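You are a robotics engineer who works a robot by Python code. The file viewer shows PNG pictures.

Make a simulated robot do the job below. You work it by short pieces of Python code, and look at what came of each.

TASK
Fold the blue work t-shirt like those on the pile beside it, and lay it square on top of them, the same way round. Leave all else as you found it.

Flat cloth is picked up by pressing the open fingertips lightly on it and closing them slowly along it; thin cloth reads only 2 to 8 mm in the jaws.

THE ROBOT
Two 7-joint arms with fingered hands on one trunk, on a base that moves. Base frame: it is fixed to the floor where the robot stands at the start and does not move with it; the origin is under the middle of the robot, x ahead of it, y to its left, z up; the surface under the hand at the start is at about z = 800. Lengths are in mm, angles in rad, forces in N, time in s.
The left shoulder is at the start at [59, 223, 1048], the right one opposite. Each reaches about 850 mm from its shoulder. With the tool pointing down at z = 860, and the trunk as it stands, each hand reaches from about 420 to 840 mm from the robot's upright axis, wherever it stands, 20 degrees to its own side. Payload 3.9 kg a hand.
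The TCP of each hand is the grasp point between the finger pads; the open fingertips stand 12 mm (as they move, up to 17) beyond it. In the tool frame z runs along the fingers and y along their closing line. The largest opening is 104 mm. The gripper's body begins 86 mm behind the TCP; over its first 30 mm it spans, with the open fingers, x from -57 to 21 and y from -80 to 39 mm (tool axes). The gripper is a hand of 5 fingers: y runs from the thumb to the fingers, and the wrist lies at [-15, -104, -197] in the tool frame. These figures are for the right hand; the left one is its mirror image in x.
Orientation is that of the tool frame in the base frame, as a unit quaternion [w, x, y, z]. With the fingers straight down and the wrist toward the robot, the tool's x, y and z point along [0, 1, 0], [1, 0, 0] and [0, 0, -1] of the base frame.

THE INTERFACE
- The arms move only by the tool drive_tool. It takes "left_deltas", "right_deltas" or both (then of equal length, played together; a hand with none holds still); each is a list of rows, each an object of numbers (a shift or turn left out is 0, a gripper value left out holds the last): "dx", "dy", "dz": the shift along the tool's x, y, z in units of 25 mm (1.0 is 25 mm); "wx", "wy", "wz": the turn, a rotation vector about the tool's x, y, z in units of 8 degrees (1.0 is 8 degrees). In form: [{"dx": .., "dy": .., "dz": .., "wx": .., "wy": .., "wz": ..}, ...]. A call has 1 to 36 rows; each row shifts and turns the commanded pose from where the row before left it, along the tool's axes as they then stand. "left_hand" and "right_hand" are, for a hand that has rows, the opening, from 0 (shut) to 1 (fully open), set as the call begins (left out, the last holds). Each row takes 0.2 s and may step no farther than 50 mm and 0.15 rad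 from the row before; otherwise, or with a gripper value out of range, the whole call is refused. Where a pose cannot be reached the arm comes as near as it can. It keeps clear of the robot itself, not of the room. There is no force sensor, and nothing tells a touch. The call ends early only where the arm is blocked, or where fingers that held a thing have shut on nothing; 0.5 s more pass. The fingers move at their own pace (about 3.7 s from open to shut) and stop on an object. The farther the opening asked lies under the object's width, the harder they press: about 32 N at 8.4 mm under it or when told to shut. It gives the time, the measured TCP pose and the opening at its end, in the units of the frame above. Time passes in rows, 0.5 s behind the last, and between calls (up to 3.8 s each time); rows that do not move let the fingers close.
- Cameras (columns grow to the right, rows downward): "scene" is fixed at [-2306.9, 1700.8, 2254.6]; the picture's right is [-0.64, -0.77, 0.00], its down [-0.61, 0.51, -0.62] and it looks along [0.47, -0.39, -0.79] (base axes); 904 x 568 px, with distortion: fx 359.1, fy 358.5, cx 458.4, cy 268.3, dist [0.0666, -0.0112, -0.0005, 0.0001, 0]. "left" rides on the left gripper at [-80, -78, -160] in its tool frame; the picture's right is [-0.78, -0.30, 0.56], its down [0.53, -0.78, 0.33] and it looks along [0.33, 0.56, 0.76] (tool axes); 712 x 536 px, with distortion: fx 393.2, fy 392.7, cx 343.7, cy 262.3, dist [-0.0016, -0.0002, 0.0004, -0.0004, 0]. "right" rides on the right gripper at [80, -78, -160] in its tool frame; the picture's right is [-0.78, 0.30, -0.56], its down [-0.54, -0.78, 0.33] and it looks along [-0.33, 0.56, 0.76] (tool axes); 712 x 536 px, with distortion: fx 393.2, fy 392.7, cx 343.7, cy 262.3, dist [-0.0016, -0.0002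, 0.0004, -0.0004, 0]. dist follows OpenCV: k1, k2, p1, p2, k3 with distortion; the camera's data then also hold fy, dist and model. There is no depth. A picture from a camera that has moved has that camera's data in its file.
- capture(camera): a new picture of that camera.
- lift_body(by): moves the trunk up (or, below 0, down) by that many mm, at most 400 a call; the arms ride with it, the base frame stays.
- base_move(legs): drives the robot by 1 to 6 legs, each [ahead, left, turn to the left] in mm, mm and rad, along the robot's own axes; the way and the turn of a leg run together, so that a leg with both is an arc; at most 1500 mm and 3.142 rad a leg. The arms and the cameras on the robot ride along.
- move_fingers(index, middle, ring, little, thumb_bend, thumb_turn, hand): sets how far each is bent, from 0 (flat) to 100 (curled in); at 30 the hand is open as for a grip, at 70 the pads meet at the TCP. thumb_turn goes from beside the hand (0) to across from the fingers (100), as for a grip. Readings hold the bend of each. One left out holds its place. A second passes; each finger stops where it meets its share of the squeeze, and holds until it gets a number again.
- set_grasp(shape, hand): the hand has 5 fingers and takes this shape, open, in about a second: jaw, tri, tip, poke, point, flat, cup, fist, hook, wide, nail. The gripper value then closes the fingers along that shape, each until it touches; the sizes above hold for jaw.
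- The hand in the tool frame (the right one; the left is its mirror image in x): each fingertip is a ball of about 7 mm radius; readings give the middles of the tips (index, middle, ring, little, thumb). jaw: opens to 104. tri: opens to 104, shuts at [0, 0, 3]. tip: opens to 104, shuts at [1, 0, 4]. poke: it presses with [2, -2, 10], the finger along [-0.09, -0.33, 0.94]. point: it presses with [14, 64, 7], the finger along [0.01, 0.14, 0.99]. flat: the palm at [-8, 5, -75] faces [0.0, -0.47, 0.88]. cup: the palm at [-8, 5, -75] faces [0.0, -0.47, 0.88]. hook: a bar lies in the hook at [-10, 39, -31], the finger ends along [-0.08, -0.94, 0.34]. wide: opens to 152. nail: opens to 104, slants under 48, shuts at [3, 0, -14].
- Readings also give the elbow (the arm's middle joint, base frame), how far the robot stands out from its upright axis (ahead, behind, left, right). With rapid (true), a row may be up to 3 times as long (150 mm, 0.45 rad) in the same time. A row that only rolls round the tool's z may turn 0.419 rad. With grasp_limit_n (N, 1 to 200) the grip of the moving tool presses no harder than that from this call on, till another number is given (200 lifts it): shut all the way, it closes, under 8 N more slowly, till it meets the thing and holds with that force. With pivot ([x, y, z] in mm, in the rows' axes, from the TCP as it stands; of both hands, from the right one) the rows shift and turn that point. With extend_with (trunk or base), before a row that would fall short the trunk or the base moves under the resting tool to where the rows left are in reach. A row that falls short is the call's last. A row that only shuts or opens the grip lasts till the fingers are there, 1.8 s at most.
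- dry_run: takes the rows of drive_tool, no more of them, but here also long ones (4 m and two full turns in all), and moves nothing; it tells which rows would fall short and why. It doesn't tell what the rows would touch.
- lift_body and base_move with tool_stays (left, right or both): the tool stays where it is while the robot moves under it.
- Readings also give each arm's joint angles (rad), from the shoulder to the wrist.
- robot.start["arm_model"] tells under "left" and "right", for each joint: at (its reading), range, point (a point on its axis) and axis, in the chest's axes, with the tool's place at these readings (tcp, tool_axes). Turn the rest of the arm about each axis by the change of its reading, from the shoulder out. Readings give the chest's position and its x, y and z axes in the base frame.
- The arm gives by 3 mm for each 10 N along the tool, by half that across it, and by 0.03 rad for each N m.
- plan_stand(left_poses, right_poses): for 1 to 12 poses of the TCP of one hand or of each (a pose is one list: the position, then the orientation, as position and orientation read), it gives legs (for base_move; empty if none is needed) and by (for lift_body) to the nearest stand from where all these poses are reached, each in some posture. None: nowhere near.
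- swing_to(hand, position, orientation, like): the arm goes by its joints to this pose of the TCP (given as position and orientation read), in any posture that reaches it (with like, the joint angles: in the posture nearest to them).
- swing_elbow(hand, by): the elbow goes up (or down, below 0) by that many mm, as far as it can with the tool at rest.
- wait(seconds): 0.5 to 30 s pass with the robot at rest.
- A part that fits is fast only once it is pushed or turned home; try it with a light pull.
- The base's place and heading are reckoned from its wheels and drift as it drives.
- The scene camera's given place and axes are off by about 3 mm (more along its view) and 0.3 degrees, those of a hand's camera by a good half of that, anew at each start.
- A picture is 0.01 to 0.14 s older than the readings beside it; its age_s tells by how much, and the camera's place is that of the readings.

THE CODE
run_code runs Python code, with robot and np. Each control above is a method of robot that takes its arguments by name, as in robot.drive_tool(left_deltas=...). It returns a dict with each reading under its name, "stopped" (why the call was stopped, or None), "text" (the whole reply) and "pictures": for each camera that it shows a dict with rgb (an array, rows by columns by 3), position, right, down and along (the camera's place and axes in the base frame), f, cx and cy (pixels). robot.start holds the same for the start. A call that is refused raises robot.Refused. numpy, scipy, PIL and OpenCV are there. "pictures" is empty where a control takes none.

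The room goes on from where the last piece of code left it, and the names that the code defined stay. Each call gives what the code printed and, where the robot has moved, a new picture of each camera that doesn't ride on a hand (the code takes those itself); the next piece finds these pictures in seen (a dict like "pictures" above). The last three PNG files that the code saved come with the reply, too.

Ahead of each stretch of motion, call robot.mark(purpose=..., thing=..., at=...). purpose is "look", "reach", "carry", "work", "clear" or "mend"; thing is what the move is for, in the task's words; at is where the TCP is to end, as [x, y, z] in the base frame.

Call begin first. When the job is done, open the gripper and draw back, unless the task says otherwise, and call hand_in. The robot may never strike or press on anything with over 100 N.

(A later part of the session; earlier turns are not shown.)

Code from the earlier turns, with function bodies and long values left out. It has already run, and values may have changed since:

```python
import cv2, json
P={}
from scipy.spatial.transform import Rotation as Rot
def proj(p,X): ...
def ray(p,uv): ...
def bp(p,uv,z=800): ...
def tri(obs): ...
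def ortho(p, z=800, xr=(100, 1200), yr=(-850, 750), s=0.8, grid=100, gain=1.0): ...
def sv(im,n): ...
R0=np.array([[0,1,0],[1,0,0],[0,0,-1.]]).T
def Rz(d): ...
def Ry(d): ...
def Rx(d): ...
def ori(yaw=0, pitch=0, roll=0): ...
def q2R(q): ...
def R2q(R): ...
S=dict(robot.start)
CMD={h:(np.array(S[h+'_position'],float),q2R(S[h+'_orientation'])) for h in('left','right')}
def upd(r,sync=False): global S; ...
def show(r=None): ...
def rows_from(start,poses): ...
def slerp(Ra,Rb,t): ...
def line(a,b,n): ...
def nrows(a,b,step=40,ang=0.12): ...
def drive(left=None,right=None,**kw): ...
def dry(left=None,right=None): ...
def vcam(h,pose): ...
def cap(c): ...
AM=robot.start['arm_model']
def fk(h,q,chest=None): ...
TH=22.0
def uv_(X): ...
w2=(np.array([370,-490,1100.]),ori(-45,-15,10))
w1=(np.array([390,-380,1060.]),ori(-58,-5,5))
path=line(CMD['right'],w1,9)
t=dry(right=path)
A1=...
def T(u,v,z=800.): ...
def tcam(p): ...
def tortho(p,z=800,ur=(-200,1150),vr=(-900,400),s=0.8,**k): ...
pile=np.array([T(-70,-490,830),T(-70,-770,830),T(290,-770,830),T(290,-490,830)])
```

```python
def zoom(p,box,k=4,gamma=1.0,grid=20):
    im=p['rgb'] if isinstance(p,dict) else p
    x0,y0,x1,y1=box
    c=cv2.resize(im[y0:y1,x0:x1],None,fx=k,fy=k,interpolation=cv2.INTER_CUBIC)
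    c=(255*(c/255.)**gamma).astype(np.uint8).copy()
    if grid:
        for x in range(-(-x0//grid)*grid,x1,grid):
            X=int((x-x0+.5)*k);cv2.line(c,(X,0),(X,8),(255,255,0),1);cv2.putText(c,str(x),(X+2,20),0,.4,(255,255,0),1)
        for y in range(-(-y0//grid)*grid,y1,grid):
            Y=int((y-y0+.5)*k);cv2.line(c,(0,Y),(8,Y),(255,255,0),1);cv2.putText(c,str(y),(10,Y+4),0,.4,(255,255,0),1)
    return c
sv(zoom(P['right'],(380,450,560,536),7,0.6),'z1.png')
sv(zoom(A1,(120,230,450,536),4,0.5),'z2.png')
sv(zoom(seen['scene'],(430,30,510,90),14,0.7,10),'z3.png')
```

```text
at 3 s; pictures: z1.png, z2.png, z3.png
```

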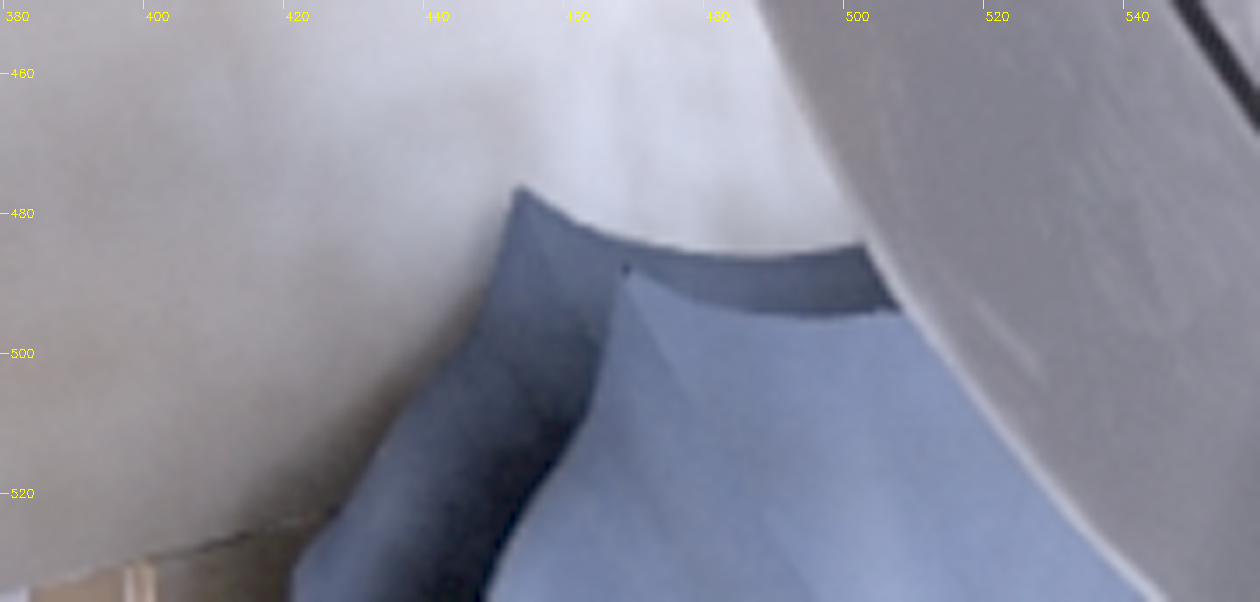

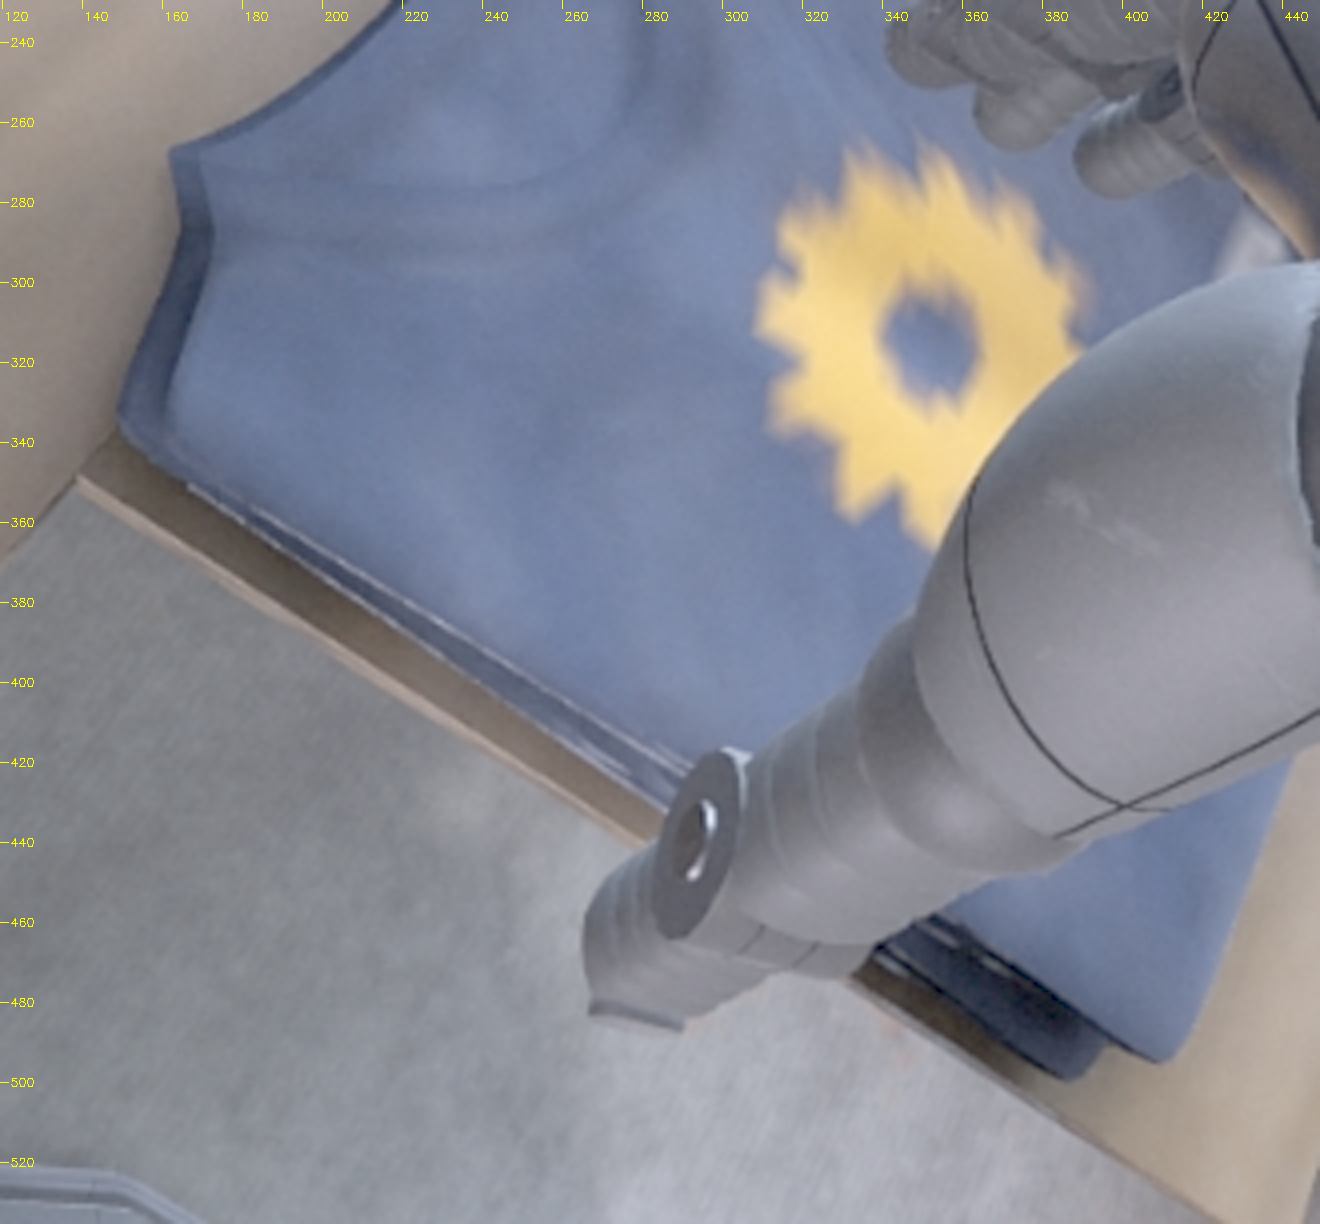

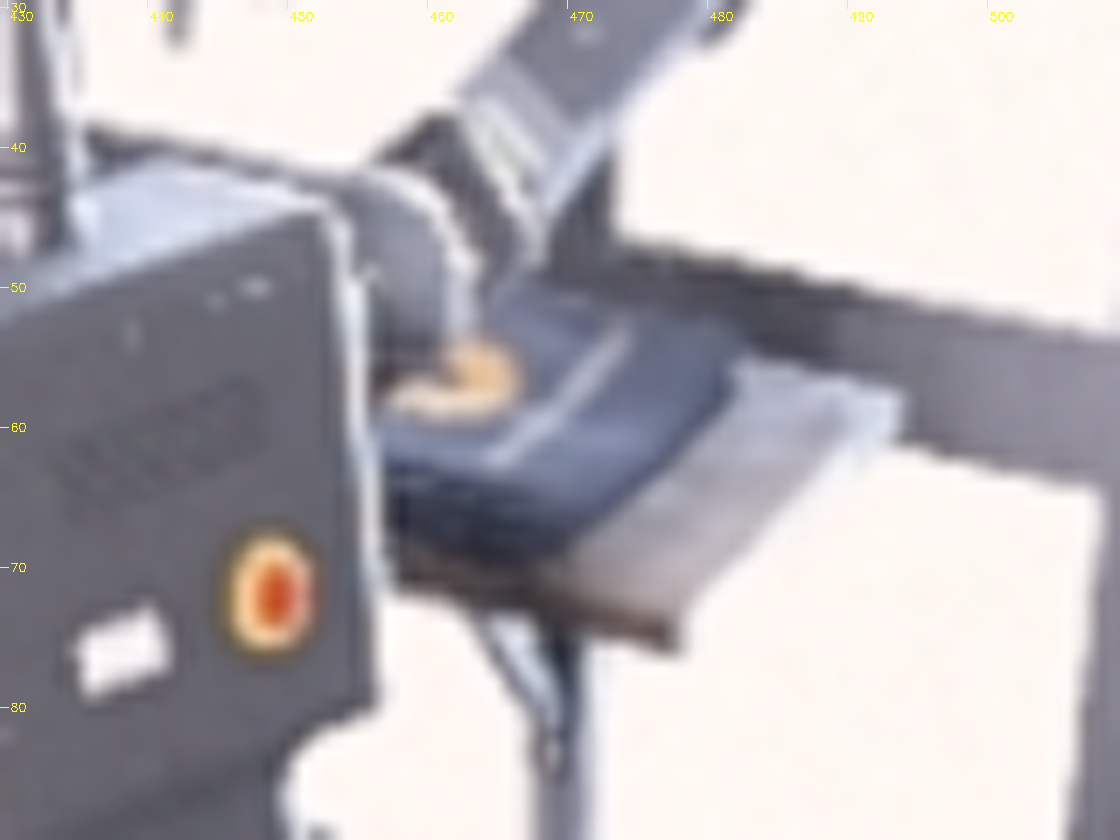

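```python
for a,b in [((453.5,476),(161.5,266.5)),((469,487.5),(168.5,268)),((397.5,530),(138.5,349))]:
    X,e=tri([(P['right'],a),(A1,b)]);print(np.round(uv_(X)),e)
# table edge direction
e=[bp(A1,u,800) for u in [(138.5,349),(0,506)]];d=e[0]-e[1];print('front edge angle',np.degrees(np.arctan2(d[1],d[0]))+90, uv_(e[0]),uv_(e[1]))
for z in (830,845):
  for uv in [(161,335),(168.5,268),(249,176),(301,160),(412,496),(352,316)]:
    print(z,uv,np.round(uv_(bp(A1,uv,z))))
a=tortho(P['left'],803,(250,1150),(-600,400),1.1,grid=50,gain=1.3);b=tortho(P['right'],803,(250,1150),(-600,400),1.1,grid=50,gain=1.3)
m=a.copy(); m[:,560:]=b[:,560:]
sv(m,'m.png')
sv(tortho(seen['scene'],803,(150,1150),(-600,400),1.1,grid=50,gain=1.3),'m2.png')
```

```text
[ 339. -546.  800.] [array([ 0.4, -1.3]), array([0.7, 1.1])]
[ 330. -544.  821.] [array([ 0.3, -1. ]), array([0.5, 0.9])]
[ 299. -470.  794.] [array([ 0.4, -1.7]), array([0.7, 1.3])]
front edge angle 23.10074443859031 [ 300.07468553 -469.81140051  800.        ] [ 297.25910889 -323.27347141  800.        ]
830 (161, 335) [ 292. -487.  830.]
830 (168.5, 268) [ 329. -541.  830.]
830 (249, 176) [ 338. -684.  830.]
830 (301, 160) [ 308. -754.  830.]
830 (412, 496) [ -24. -505.  830.]
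830 (352, 316) [ 142. -628.  830.]
845 (161, 335) [ 291. -485.  845.]
845 (168.5, 268) [ 327. -537.  845.]
845 (249, 176) [ 336. -675.  845.]
845 (301, 160) [ 306. -742.  845.]
845 (412, 496) [ -13. -502.  845.]
845 (352, 316) [ 147. -621.  845.]
at 3 s; pictures: m.png, m2.png
```

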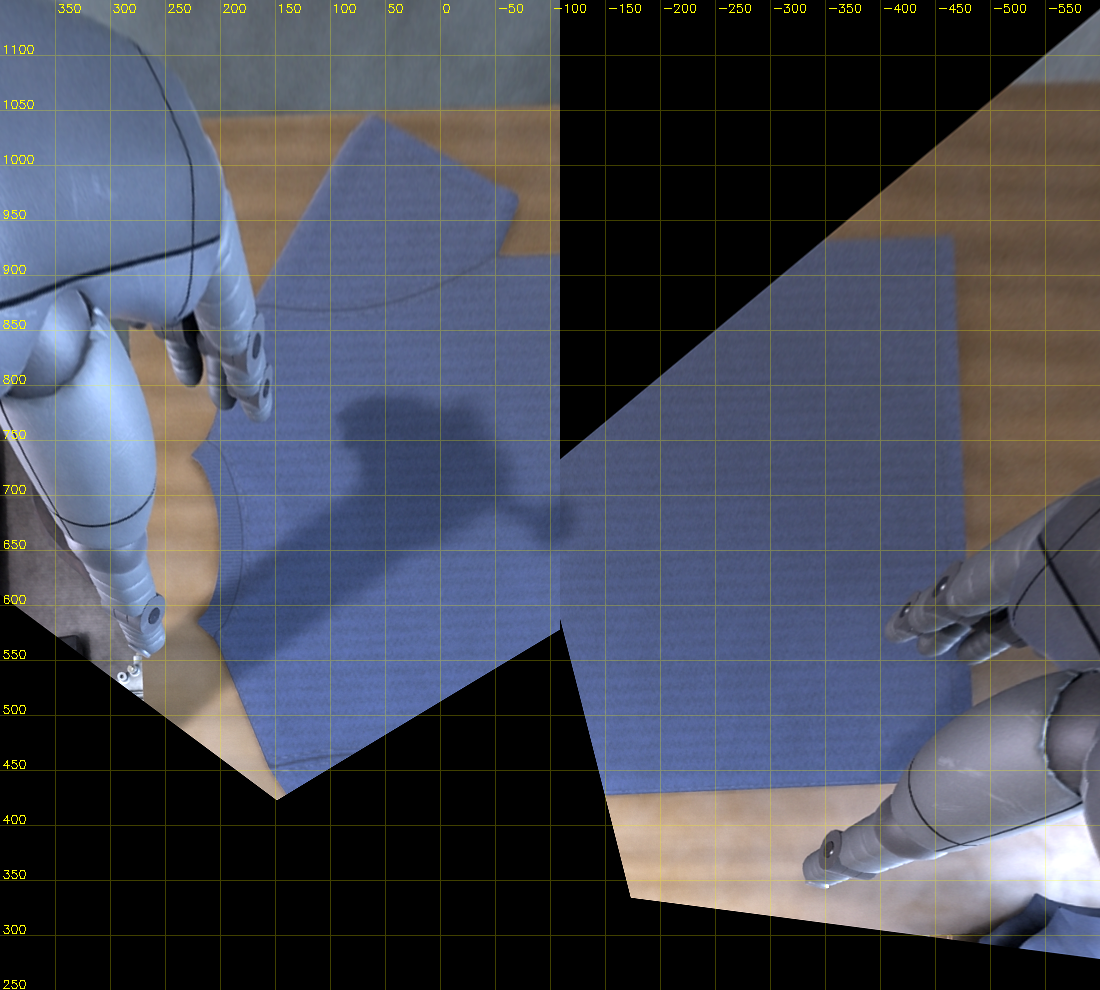

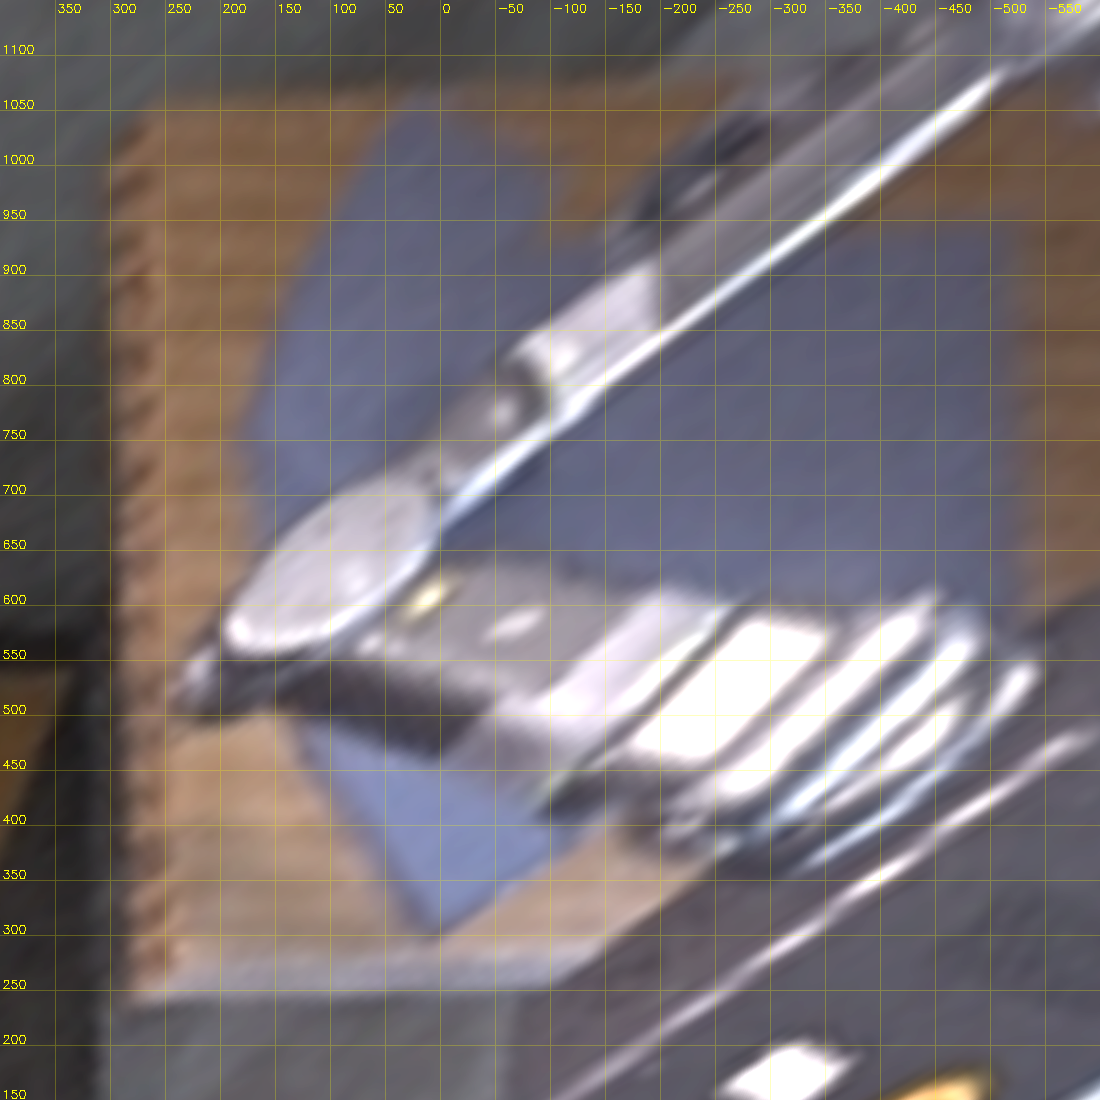

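```python
TH=24.2
pts={'hem far':(P['right'],(373,42)),'hem near':(A1,(21,242)),'sleeve far top':(P['left'],(279,107)),'sleeve far low':(P['left'],(364,40)),'armpit far':(P['left'],(377,58)),'collar far':(P['left'],(324,307)),'collar near':(P['left'],(424,410)),'shoulder near':(P['left'],(650,496)),'side near':(P['right'],(0,362)),'side near2':(P['right'],(350,370)),'side far':(P['left'],(420,0)),'side far2':(P['right'],(305,0)),'table far R':(P['right'],(483,64)),'tab far L':(P['left'],(350,0)),'tab fr':(A1,(138.5,349)),'tab fr2':(A1,(0,506))}
for k,(p,uv) in pts.items(): print(k,np.round(uv_(bp(p,uv,801))))
def bpy(p,uv,y):
    d=ray(p,uv); return p['position']+d*(y-p['position'][1])/d[1]
sc=P['scene']
for n,uv,y in [('hip',(430.8,104.2),90),('chest low front',(415,85.8),150),('chest low back',(428.5,91),150),('chest top front',(412.5,53),150),('chest top back',(423,56),150),('knee',(454,151),110)]:
    print(n,np.round(bpy(sc,uv,y)))
sv(zoom(sc,(380,0,510,210),5,0.7,10),'z1.png')
def pose7(p,R): return [float(x) for x in p]+R2q(R)
for pit in (0,15,30):
    print(robot.plan_stand(left_poses=[pose7(T(990,-30,808),ori(TH,pit))],right_poses=[pose7(T(900,-480,808),ori(TH,pit))])['text'])
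```

```text
hem far [ 918. -507.  801.]
hem near [ 424. -502.  801.]
sleeve far top [1047.   25.  801.]
sleeve far low [ 964. -110.  801.]
armpit far [917. -89. 801.]
collar far [743. 197. 801.]
collar near [592. 198. 801.]
shoulder near [456. 136. 801.]
side near [ 421. -166.  801.]
side near2 [ 422. -431.  801.]
side far [ 913. -178.  801.]
side far2 [ 922. -387.  801.]
table far R [1051. -809.  801.]
tab far L [1053. -168.  801.]
tab fr [ 282. -481.  801.]
tab fr2 [ 285. -335.  801.]
hip [-37.  90. 795.]
chest low front [ 71. 150. 912.]
chest low back [-103.  150.  939.]
chest top front [  62.  150. 1139.]
chest top back [ -66.  150. 1160.]
knee [-344.  110.  548.]
legs: [[1125.0, 450.0, 0.0], [0.0, 0.0, 0.262]]
by: 0.0
legs: [[300.0, -150.0, 0.0], [0.0, 0.0, 0.262]]
by: 0.0
legs: [[300.0, -150.0, 0.0], [0.0, 0.0, 0.262]]
by: 0.0
at 3 s; pictures: scene, z1.png
```

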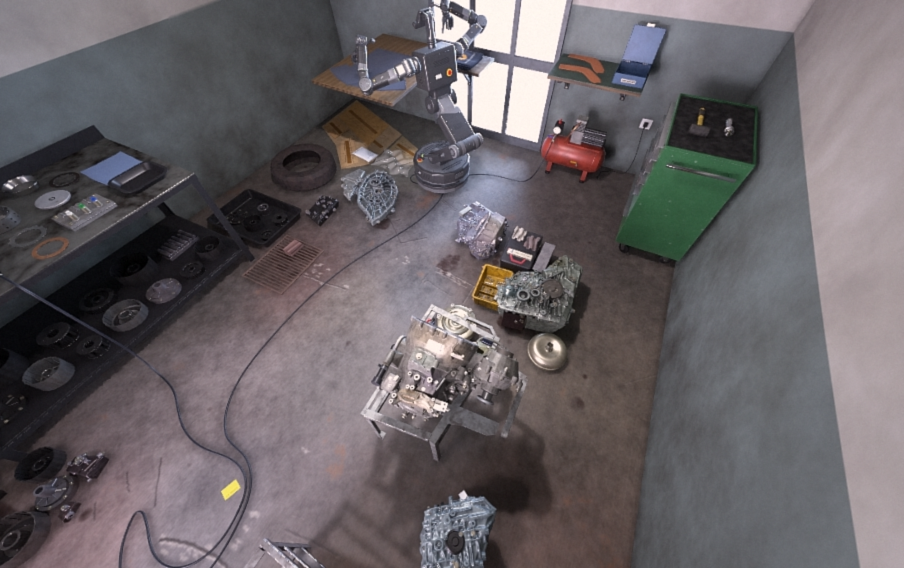

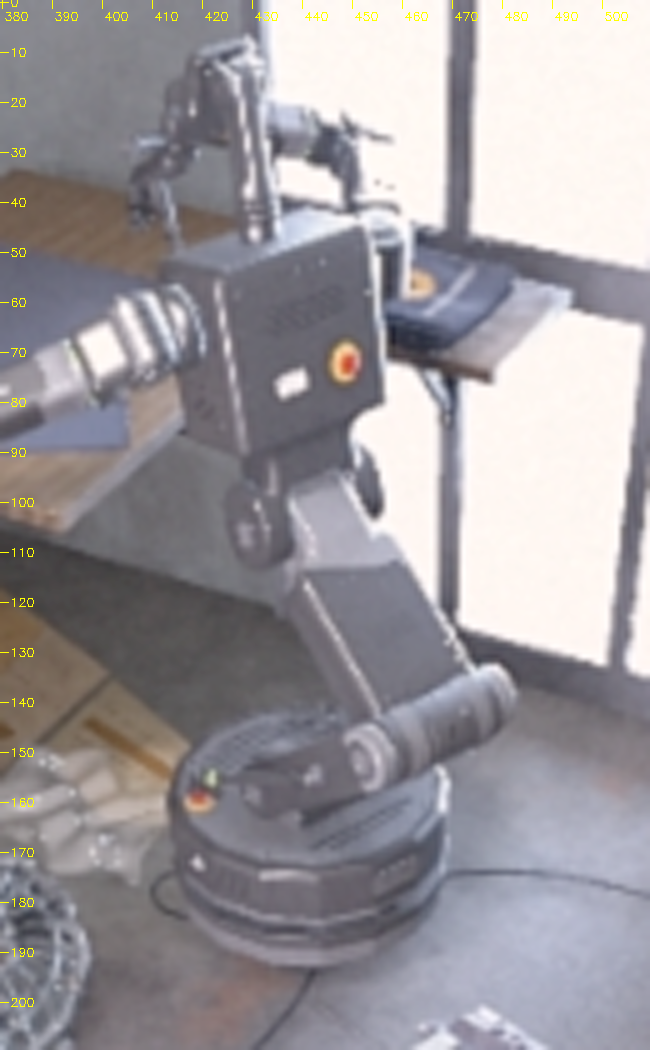

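```python
sv(tortho(P['scene'],0,(-700,1100),(-900,900),0.55,grid=100,gain=1.4),'f1.png')
sv(tortho(A1,0,(-700,1100),(-900,900),0.55,grid=100,gain=1.4),'f2.png')
sv(tortho(A1,z=830,ur=(-200,500),vr=(-900,-300),s=1.5,grid=50,gain=1.3),'a1o.png')
```

```text
at 3 s; pictures: f1.png, f2.png, a1o.png
```

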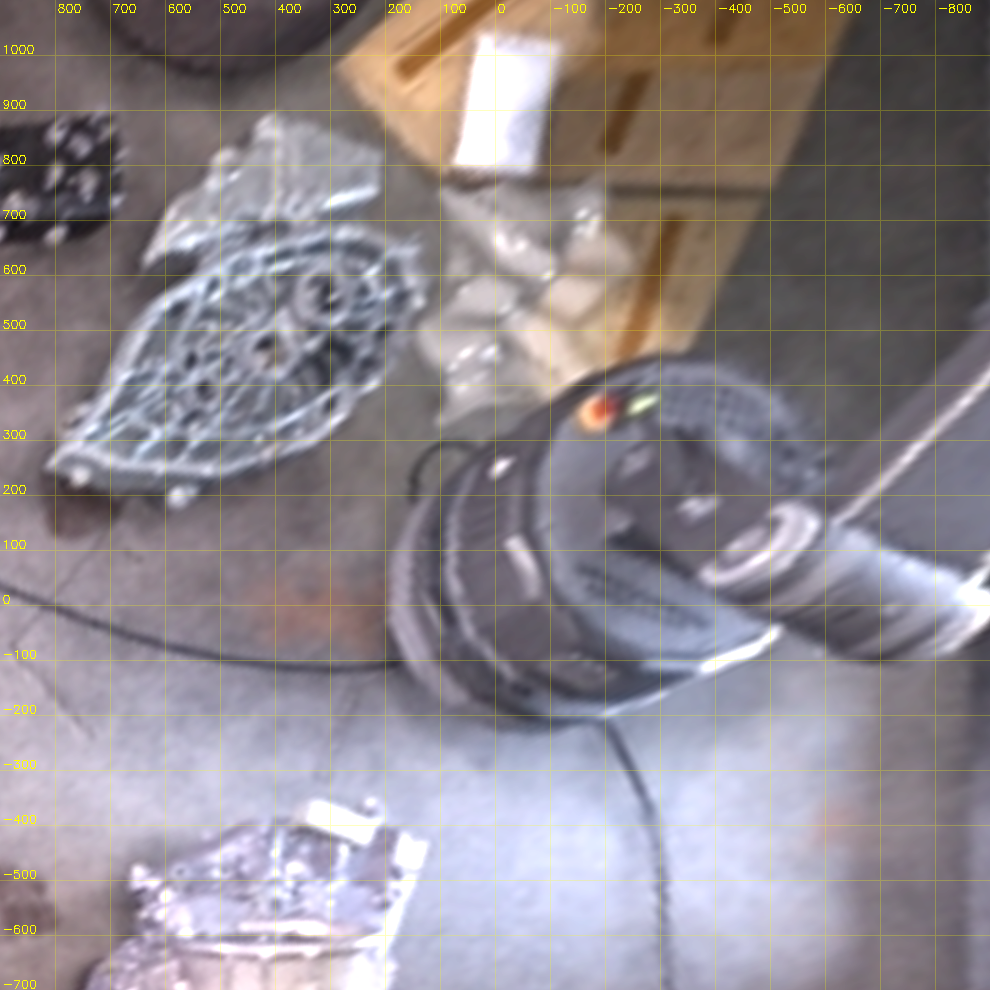

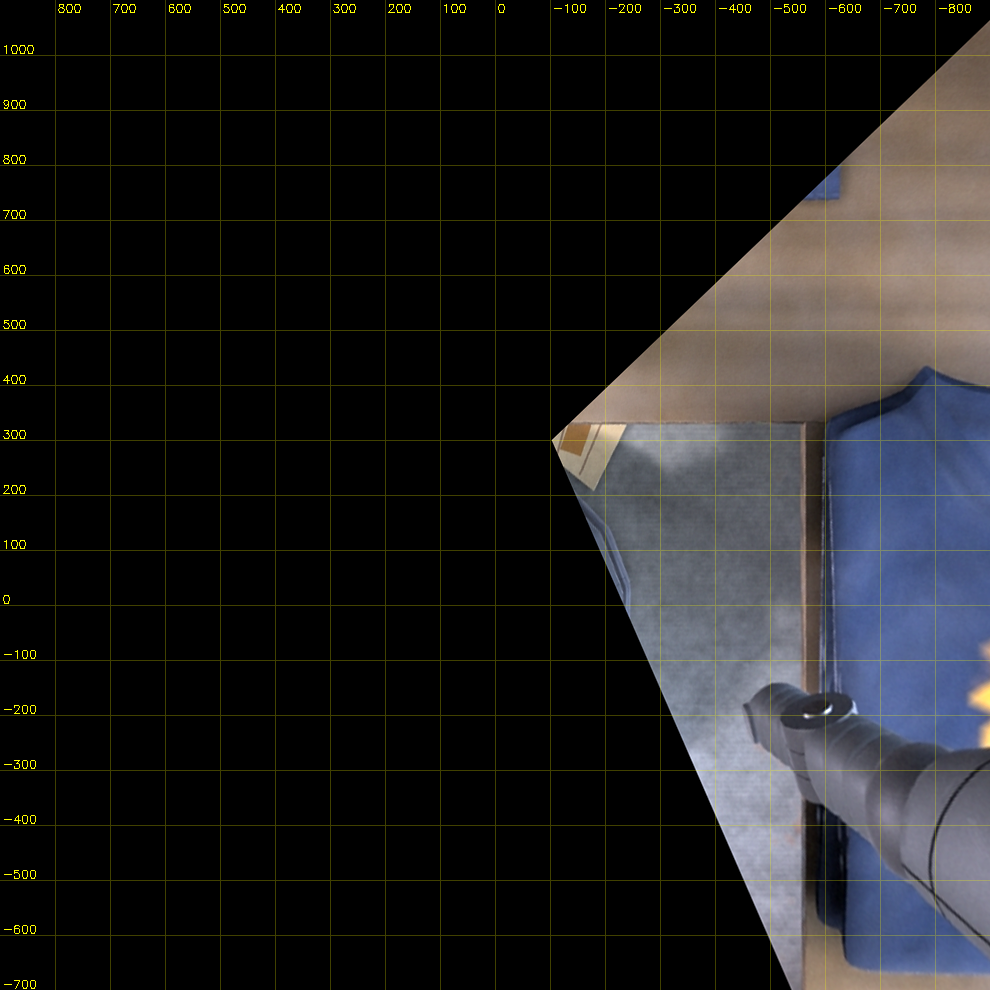

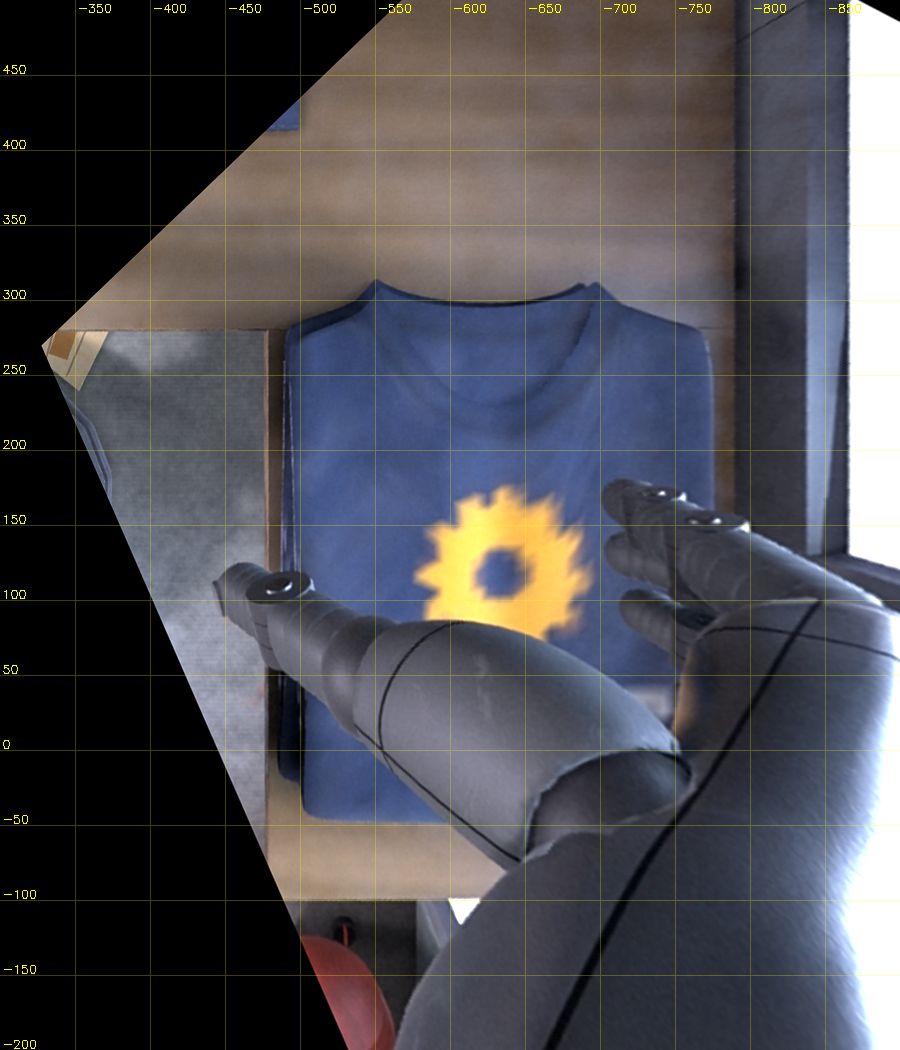

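```python
CH0p=np.array([21.0,1.0,1054.4]);CH0R=np.array(robot.start['chest axes']).T
def chest_at(u0,v0,hd=0,dz=0):
    Rb=Rz(TH+hd); return (T(u0,v0,dz)+Rb@CH0p,Rb@CH0R)
def ik(h,pose,q0,chest,it=60,center=0.05):
    lim=np.array(AM[h]['range']);q=np.array(q0,float);mid=lim.mean(1);half=(lim[:,1]-lim[:,0])/2
    for k in range(it):
        p,R,pts,ax=fk(h,q,chest)
        e=np.r_[(pose[0]-p)/300,Rot.from_matrix(pose[1]@R.T).as_rotvec()]
        J=np.vstack([np.cross(ax,p-pts).T/300,ax.T])
        Jp=J.T@np.linalg.inv(J@J.T+1e-3*np.eye(6))
        g=-center*4*((q-mid)/half)**5 if k<it-10 else np.zeros(7)
        dq=Jp@e+(np.eye(7)-Jp@J)@g
        n=np.abs(dq).max()
        if n>0.3:dq*=0.3/n
        q=np.clip(q+dq,lim[:,0],lim[:,1])
    p,R,pts,ax=fk(h,q,chest)
    err=np.linalg.norm(pose[0]-p)+300*Rot.from_matrix(pose[1]@R.T).magnitude()
    return q,err,np.minimum(q-lim[:,0],lim[:,1]-q).min(),pts
def TO(yaw=0,lean_u=0,lean_v=0):
    # table-frame orientation; lean_u>0: fingers point toward +u; lean_v>0: toward +v
    return Rz(TH)@Ry(-lean_u)@Rx(lean_v)@Rz(yaw)@R0
def chk(h,poses,chest,q0=None,pr=True):
    q=np.array(q0 if q0 is not None else AM[h]['at'])
    out=[]
    for ps in poses:
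        q,e,m,pts=ik(h,ps,q,chest)
        out.append((e,m))
        if pr: print('  ',h,np.round(uv_(ps[0])),'err %.0f marg %.2f'%(e,m),np.round(q,2),'elb',np.round(uv_(pts[3])))
    return out
for u0 in (-20,30,70):
  for yaw in (90,60):
    print(u0,yaw);ch=chest_at(u0,-210)
    chk('left',[(T(335,5,812),TO(-yaw)),(T(532,5,990),TO(-yaw)),(T(729,5,825),TO(-yaw))],ch)
    chk('right',[(T(436,-462,812),TO(yaw)),(T(532,-462,905),TO(yaw)),(T(630,-462,825),TO(yaw))],ch,[0.986,1.134,-0.182,2.018,-1.18,1.756,-0.489])
```

```text
-20 90
   left [335.   5. 812.] err 0 marg 0.34 [ 0.81  1.18 -0.62  2.18  1.78 -1.31 -0.77] elb [132. 311. 949.]
   left [532.   5. 990.] err 0 marg 0.37 [ 1.79  0.74 -1.18  1.24  2.02 -1.64 -0.95] elb [ 292.  221. 1068.]
   left [729.   5. 825.] err 84 marg 0.01 [ 1.7   0.15 -1.19  0.04  1.84 -1.59 -1.68] elb [ 365.   45. 1042.]
   right [ 436. -462.  812.] err 0 marg 0.71 [ 1.3   1.11 -1.12  1.75 -1.21  1.3   2.11] elb [ 190. -718.  987.]
   right [ 532. -462.  905.] err 0 marg 0.57 [ 1.79  0.87 -1.48  1.29 -0.99  1.44  1.99] elb [ 265. -670. 1061.]
   right [ 630. -462.  825.] err 0 marg 0.45 [ 1.67  0.45 -1.47  0.48 -1.02  1.54  1.59] elb [ 342. -557. 1030.]
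-20 60
   left [335.   5. 812.] err 0 marg 0.14 [ 0.52  1.25 -0.38  2.37  1.46 -1.14 -0.17] elb [ 94. 322. 951.]
   left [532.   5. 990.] err 0 marg 0.56 [ 1.71  0.86 -1.07  1.53  1.76 -1.44 -0.36] elb [ 266.  250. 1050.]
   left [729.   5. 825.] err 33 marg 0.30 [ 1.61  0.27 -1.03  0.33  1.61 -1.29 -1.1 ] elb [ 358.   84. 1017.]
   right [ 436. -462.  812.] err 187 marg 0.00 [ 0.95  1.13 -0.71  1.96 -1.57  1.19 -3.  ] elb [ 155. -724.  951.]
   right [ 532. -462.  905.] err 212 marg 0.00 [ 1.36  0.87 -0.8   1.54 -1.54  1.45 -3.  ] elb [ 250. -675.  979.]
   right [ 630. -462.  825.] err 340 marg 0.00 [ 1.46  0.59 -0.96  0.91 -1.55  1.33 -3.  ] elb [ 312. -602.  980.]
30 90
   left [335.   5. 812.] err 0 marg 0.17 [ 0.54  1.28 -0.4   2.35  1.79 -1.25 -0.73] elb [142. 325. 961.]
   left [532.   5. 990.] err 0 marg 0.41 [ 1.75  0.87 -1.13  1.5   2.05 -1.6  -0.83] elb [ 313.  252. 1058.]
   left [729.   5. 825.] err 37 marg 0.30 [ 1.63  0.29 -1.1   0.33  1.76 -1.58 -1.54] elb [ 407.   90. 1022.]
   right [ 436. -462.  812.] err 0 marg 0.57 [ 1.16  1.23 -1.    1.95 -1.22  1.26  2.17] elb [ 201. -736.  988.]
   right [ 532. -462.  905.] err 0 marg 0.61 [ 1.75  1.01 -1.42  1.54 -1.02  1.4   2.1 ] elb [ 280. -700. 1053.]
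   right [ 630. -462.  825.] err 0 marg 0.62 [ 1.66  0.71 -1.49  1.   -1.01  1.39  1.79] elb [ 349. -632. 1028.]
30 60
   left [335.   5. 812.] err 11 marg 0.00 [ 0.06  1.35  0.01  2.51  1.45 -1.05 -0.13] elb [101. 333. 976.]
   left [532.   5. 990.] err 0 marg 0.57 [ 1.67  0.97 -1.02  1.74  1.78 -1.43 -0.25] elb [ 287.  274. 1045.]
   left [729.   5. 825.] err 0 marg 0.63 [ 1.52  0.42 -0.99  0.67  1.57 -1.3  -0.93] elb [390. 132. 993.]
   right [ 436. -462.  812.] err 168 marg 0.00 [ 0.71  1.24 -0.52  2.14 -1.57  1.15 -3.  ] elb [ 164. -740.  958.]
   right [ 532. -462.  905.] err 177 marg 0.00 [ 1.22  0.97 -0.67  1.77 -1.53  1.47 -3.  ] elb [ 266. -696.  965.]
   right [ 630. -462.  825.] err 279 marg 0.00 [ 1.34  0.77 -0.93  1.28 -1.56  1.3  -3.  ] elb [ 320. -649.  962.]
70 90
   left [335.   5. 812.] err 0 marg 0.04 [ 0.17  1.38 -0.08  2.48  1.8  -1.17 -0.73] elb [148. 334. 983.]
   left [532.   5. 990.] err 0 marg 0.43 [ 1.71  0.96 -1.08  1.68  2.07 -1.58 -0.74] elb [ 330.  272. 1051.]
   left [729.   5. 825.] err 0 marg 0.41 [ 1.59  0.34 -1.04  0.44  1.72 -1.6  -1.49] elb [ 441.  106. 1011.]
   right [ 436. -462.  812.] err 0 marg 0.42 [ 1.01  1.32 -0.88  2.09 -1.22  1.22  2.2 ] elb [ 208. -747.  994.]
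   right [ 532. -462.  905.] err 0 marg 0.62 [ 1.69  1.11 -1.34  1.72 -1.04  1.39  2.18] elb [ 291. -718. 1045.]
   right [ 630. -462.  825.] err 0 marg 0.68 [ 1.63  0.85 -1.47  1.25 -1.04  1.33  1.89] elb [ 359. -666. 1025.]
70 60
   left [335.   5. 812.] err 90 marg 0.00 [-0.29  1.16  0.4   2.51  1.43 -1.21 -0.18] elb [ 91. 317. 930.]
   left [532.   5. 990.] err 0 marg 0.48 [-0.57  2.08  0.98  1.9   2.2  -0.99 -0.38] elb [ 255.  290. 1170.]
   left [729.   5. 825.] err 33 marg 0.00 [-1.15  2.55  1.    1.03  2.52 -0.86 -0.99] elb [ 404.  181. 1107.]
   right [ 436. -462.  812.] err 158 marg 0.00 [ 0.41  1.32 -0.26  2.28 -1.57  1.11 -3.  ] elb [ 168. -749.  969.]
   right [ 532. -462.  905.] err 154 marg 0.00 [ 1.08  1.03 -0.52  1.93 -1.52  1.49 -3.  ] elb [ 280. -708.  953.]
   right [ 630. -462.  825.] err 244 marg 0.00 [ 1.25  0.88 -0.89  1.5  -1.56  1.28 -3.  ] elb [ 329. -676.  956.]
at 3 s; pictures: none, as the robot has not moved
```

```python
qR=S['right_joint angles']
for u0,v0 in ((50,-180),(50,-220)):
  for yaw in (-90,-75):
    print(u0,v0,yaw);ch=chest_at(u0,v0)
    chk('right',[(T(440,-462,812),TO(yaw)),(T(532,-462,905),TO(yaw)),(T(630,-462,825),TO(yaw))],ch,qR)
print('far')
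for u0,v0 in ((190,-220),):
  for yaw,lean in ((-90,0),(-90,20),(-90,35),(-60,20),(0,0),(0,20)):
    print(u0,v0,yaw,lean);ch=chest_at(u0,v0)
    chk('right',[(T(900,-462,812),TO(yaw,lean)),(T(806,-462,905),TO(yaw,lean)),(T(712,-462,825),TO(yaw,45))],ch,qR)
    chk('left',[(T(1000,5,812),TO(yaw,lean)),(T(806,5,990),TO(yaw,lean)),(T(612,5,825),TO(yaw,45))],ch)
```

```text
50 -180 -90
   right [ 440. -462.  812.] err 0 marg 0.20 [ 2.1   0.79 -2.14  2.2  -1.69  1.81 -0.23] elb [ 339. -624. 1124.]
   right [ 532. -462.  905.] err 0 marg 0.16 [ 2.29  0.67 -2.12  1.84 -1.55  1.84 -0.57] elb [ 342. -593. 1178.]
   right [ 630. -462.  825.] err 0 marg 0.27 [ 1.98  0.51 -2.05  1.39 -1.74  1.74 -0.75] elb [ 396. -549. 1108.]
50 -180 -75
   right [ 440. -462.  812.] err 0 marg 0.20 [ 2.08  0.86 -2.11  2.3  -1.86  1.81 -0.43] elb [ 326. -640. 1114.]
   right [ 532. -462.  905.] err 0 marg 0.20 [ 2.27  0.75 -2.06  1.95 -1.7   1.81 -0.77] elb [ 330. -614. 1166.]
   right [ 630. -462.  825.] err 0 marg 0.34 [ 1.97  0.6  -2.    1.53 -1.89  1.67 -0.92] elb [ 384. -573. 1104.]
50 -220 -90
   right [ 440. -462.  812.] err 0 marg 0.24 [ 2.12  0.64 -2.15  2.17 -1.59  1.76 -0.13] elb [ 366. -625. 1139.]
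   right [ 532. -462.  905.] err 0 marg 0.19 [ 2.29  0.55 -2.13  1.81 -1.47  1.82 -0.5 ] elb [ 359. -601. 1190.]
   right [ 630. -462.  825.] err 0 marg 0.26 [ 1.98  0.42 -2.06  1.37 -1.68  1.74 -0.7 ] elb [ 409. -560. 1113.]
50 -220 -75
   right [ 440. -462.  812.] err 0 marg 0.24 [ 2.11  0.69 -2.14  2.27 -1.75  1.76 -0.31] elb [ 358. -638. 1134.]
   right [ 532. -462.  905.] err 0 marg 0.22 [ 2.28  0.63 -2.08  1.92 -1.62  1.78 -0.68] elb [ 350. -621. 1182.]
   right [ 630. -462.  825.] err 0 marg 0.33 [ 1.98  0.5  -2.02  1.51 -1.82  1.68 -0.86] elb [ 399. -584. 1111.]
far
190 -220 -90 0
   right [ 900. -462.  812.] err 13 marg 0.00 [ 1.69 -0.12 -1.84  0.03 -1.95  1.6  -1.41] elb [ 571. -386. 1025.]
   right [ 806. -462.  905.] err 923 marg 0.00 [ 2.7  -0.4  -1.82  0.03 -1.93  1.82 -3.  ] elb [ 423. -297. 1285.]
   right [ 712. -462.  825.] err 1458 marg 0.00 [ 2.97 -0.39  0.18  0.03  0.05  2.01 -3.  ] elb [ 333. -320. 1341.]
   left [1000.    5.  812.] err 172 marg 0.00 [ 1.69  0.15 -0.72  0.03  1.25 -1.56 -1.71] elb [ 575.   38. 1046.]
   left [806.   5. 990.] err 1391 marg 0.00 [ 2.97 -0.4  -0.56  0.03  1.4  -1.96 -3.  ] elb [ 333. -135. 1334.]
   left [612.   5. 825.] err 1390 marg 0.00 [ 2.97 -0.4  -0.42  0.03  1.53 -1.99 -3.  ] elb [ 332. -132. 1335.]
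190 -220 -90 20
   right [ 900. -462.  812.] err 0 marg 0.49 [ 1.8   0.28 -1.93  0.95 -2.02  1.52 -0.72] elb [ 569. -515. 1060.]
   right [ 806. -462.  905.] err 0 marg 0.31 [ 2.12  0.49 -2.02  1.52 -1.84  1.7  -0.5 ] elb [ 529. -580. 1150.]
   right [ 712. -462.  825.] err 0 marg 0.25 [ 2.01  0.59 -2.23  2.14 -2.32  1.76  0.33] elb [ 522. -613. 1112.]
   left [1000.    5.  812.] err 95 marg 0.30 [ 1.54  0.24 -0.68  0.33  1.33 -1.35 -1.78] elb [567.  67. 999.]
   left [806.   5. 990.] err 0 marg 0.53 [ 1.67  0.74 -0.99  1.27  1.78 -1.47 -1.14] elb [ 503.  211. 1042.]
   left [612.   5. 825.] err 0 marg 0.12 [ 0.89  1.51 -1.01  2.4   1.19 -0.45 -0.86] elb [ 281.  329. 1028.]
190 -220 -90 35
   right [ 900. -462.  812.] err 0 marg 0.56 [ 1.81  0.38 -1.99  1.22 -2.22  1.45 -0.36] elb [ 560. -547. 1063.]
   right [ 806. -462.  905.] err 0 marg 0.35 [ 2.11  0.56 -2.04  1.73 -2.07  1.66 -0.22] elb [ 521. -601. 1142.]
   right [ 712. -462.  825.] err 0 marg 0.25 [ 2.01  0.59 -2.23  2.14 -2.32  1.76  0.33] elb [ 522. -613. 1112.]
   left [1000.    5.  812.] err 42 marg 0.32 [ 1.49  0.25 -0.67  0.36  1.44 -1.14 -1.98] elb [563.  73. 985.]
   left [806.   5. 990.] err 0 marg 0.71 [ 1.5   0.83 -0.83  1.53  1.62 -1.3  -1.16] elb [ 477.  235. 1006.]
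   left [612.   5. 825.] err 0 marg 0.12 [ 0.73  1.5  -0.84  2.4   1.19 -0.46 -0.87] elb [ 280.  329. 1024.]
190 -220 -60 20
   right [ 900. -462.  812.] err 0 marg 0.57 [ 1.82  0.45 -1.96  1.27 -2.29  1.34 -0.95] elb [ 552. -568. 1065.]
   right [ 806. -462.  905.] err 0 marg 0.42 [ 2.08  0.64 -1.96  1.75 -2.18  1.59 -0.86] elb [ 510. -624. 1131.]
   right [ 712. -462.  825.] err 0 marg 0.16 [ 2.    0.6  -2.39  2.23 -2.7   1.81  0.  ] elb [ 521. -617. 1106.]
   left [1000.    5.  812.] err 37 marg 0.00 [ 1.62  0.15 -0.61  0.03  1.39 -1.   -1.56] elb [ 574.   39. 1024.]
   left [806.   5. 990.] err 1495 marg 0.00 [ 2.97 -0.4  -0.53  0.03  1.42 -1.8  -3.  ] elb [ 333. -134. 1334.]
   left [612.   5. 825.] err 1539 marg 0.00 [ 2.97 -0.4  -0.36  0.03  1.57 -2.   -3.  ] elb [ 332. -131. 1336.]
190 -220 0 0
   right [ 900. -462.  812.] err 0 marg 0.57 [ 1.76  0.61 -1.74  1.16 -1.9   0.9  -2.43] elb [ 529. -614. 1050.]
   right [ 806. -462.  905.] err 0 marg 0.74 [ 1.92  0.86 -1.65  1.65 -1.93  1.17 -2.26] elb [ 475. -678. 1087.]
   right [ 712. -462.  825.] err 345 marg 0.00 [ 1.13  1.21 -1.47  2.45 -2.86  1.26 -1.48] elb [ 361. -742.  972.]
   left [1000.    5.  812.] err 27 marg 0.34 [ 1.56  0.16 -0.94  0.37  0.83 -0.97  0.17] elb [ 571.   41. 1003.]
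   left [806.   5. 990.] err 0 marg 0.55 [ 1.87  0.77 -1.32  1.57  1.2  -1.45  0.78] elb [ 495.  217. 1085.]
   left [612.   5. 825.] err 40 marg 0.00 [ 0.63  1.24 -1.25  2.51 -0.69 -1.31  1.65] elb [310. 306. 939.]
190 -220 0 20
   right [ 900. -462.  812.] err 0 marg 0.31 [ 1.64  0.77 -1.68  1.47 -2.55  0.76 -1.94] elb [ 497. -656. 1020.]
   right [ 806. -462.  905.] err 0 marg 0.42 [ 1.77  1.   -1.58  1.93 -2.44  1.05 -1.96] elb [ 444. -707. 1053.]
   right [ 712. -462.  825.] err 343 marg 0.00 [ 1.04  1.2  -1.37  2.45 -2.86  1.24 -1.51] elb [ 355. -742.  963.]
   left [1000.    5.  812.] err 0 marg 0.71 [ 1.31  0.31 -0.75  0.83  0.47 -0.78  0.4 ] elb [541.  90. 928.]
   left [806.   5. 990.] err 0 marg 0.61 [ 1.51  0.84 -0.97  1.89  0.76 -1.4   0.87] elb [ 475.  237. 1007.]
   left [612.   5. 825.] err 40 marg 0.00 [ 0.41  1.2  -1.    2.51 -0.68 -1.25  1.58] elb [291. 302. 920.]
at 3 s; pictures: none, as the robot has not moved
```

```python
for x in (680,700,730,760,790,820,860):
    pose=(np.array([x,225,812.]),ori(-90))
    t=dry(left=line(CMD['left'],pose,14));print(x,t.split('\n')[0][-330:])
```

```text
680 left hand would fall short: row 14 (row 14: the arm is stretched; short by 12.0 mm and 0.052 rad; the last pose is in reach with the trunk moved by -150.0 mm; with extend_with the robot looks for a place from which the rows are in reach)
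700 left hand would fall short: row 13, 14 (row 13: the arm is stretched; short by 6.0 mm and 0.035 rad; the last pose is in reach with the trunk moved by -100.0 mm; with extend_with the robot looks for a place from which the rows are in reach)
730 left hand would fall short: row 12, 13, 14 (row 12: the arm is stretched; short by 6.0 mm and 0.035 rad; no clear posture reaches the last pose from here; it does with the base 100.0 mm ahead and 0.0 to the left and the trunk moved by -150.0; with extend_with the robot looks for a place from which the rows are in reach)
760 ld fall short: row 12, 13, 14 (row 12: joint 4 at its end (1 is at the shoulder); short by 28.0 mm and 0.105 rad; no clear posture reaches the last pose from here; it does with the base 100.0 mm ahead and 0.0 to the left and the trunk moved by -150.0; with extend_with the robot looks for a place from which the rows are in reach)
790 left hand would fall short: row 11, 12, 13, 14 (row 11: the arm is stretched; short by 22.0 mm and 0.087 rad; no clear posture reaches the last pose from here; it does with the base 200.0 mm ahead and 0.0 to the left; with extend_with the robot looks for a place from which the rows are in reach)
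820 left hand would fall short: row 10, 11, 12, 13, 14 (row 10: the arm is stretched; short by 13.0 mm and 0.052 rad; no clear posture reaches the last pose from here; it does with the base 200.0 mm ahead and 0.0 to the left; with extend_with the robot looks for a place from which the rows are in reach)
860 eft hand would fall short: row 9, 10, 11, 12, 13, 14 (row 9: the arm is stretched; short by 6.0 mm and 0.017 rad; no clear posture reaches the last pose from here; it does with the base 200.0 mm ahead and 0.0 to the left and the trunk moved by -150.0; with extend_with the robot looks for a place from which the rows are in reach)
at 3 s; pictures: scene
```

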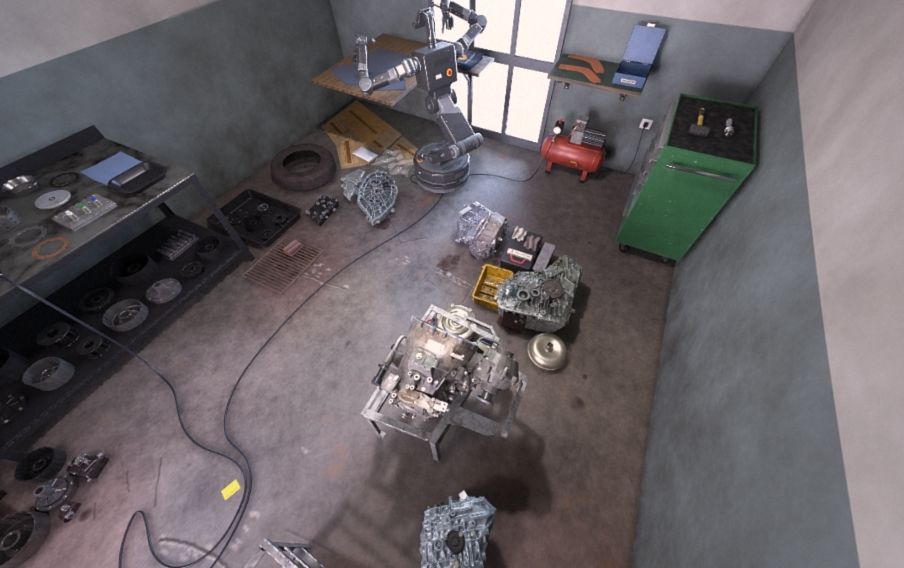

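```python
def rel(u,v,z,u0,v0): return np.array([u-u0,v-v0,z],float)
for u0,v0 in ((40,-200),(20,-200)):
    L=[(rel(335,5,920,u0,v0),ori(-90)),(rel(335,5,812,u0,v0),ori(-90)),(rel(532,5,980,u0,v0),ori(-90)),(rel(725,5,830,u0,v0),Ry(-10)@ori(-80))]
    Rr=[(rel(440,-462,920,u0,v0),ori(-90)),(rel(440,-462,812,u0,v0),ori(-90)),(rel(532,-462,900,u0,v0),ori(-90)),(rel(630,-462,830,u0,v0),ori(-90))]
    pl=line(CMD['left'],L[0],12)+line(L[0],L[1],4)+line(L[1],L[2],8)+line(L[2],L[3],8)
    pr=line(CMD['right'],Rr[0],12)+line(Rr[0],Rr[1],4)+line(Rr[1],Rr[2],8)+line(Rr[2],Rr[3],8)
    print(u0,dry(pl,pr))
```

```text
40 every row is in reach
left fingertips at the last pose, as now bent (base frame): [[688.0, 146.0, 829.0], [705.0, 148.0, 831.0], [721.0, 150.0, 838.0], [732.0, 156.0, 859.0], [674.0, 262.0, 827.0]]
right fingertips at the last pose, as now bent (base frame): [[595.0, -321.0, 828.0], [578.0, -322.0, 827.0], [561.0, -322.0, 831.0], [546.0, -320.0, 850.0], [589.0, -204.0, 829.0]]
20 every row is in reach
left fingertips at the last pose, as now bent (base frame): [[709.0, 146.0, 829.0], [726.0, 148.0, 831.0], [741.0, 150.0, 838.0], [752.0, 155.0, 859.0], [694.0, 262.0, 827.0]]
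right fingertips at the last pose, as now bent (base frame): [[615.0, -321.0, 828.0], [598.0, -322.0, 827.0], [581.0, -322.0, 831.0], [566.0, -320.0, 850.0], [609.0, -204.0, 829.0]]
at 3 s; pictures: scene
```

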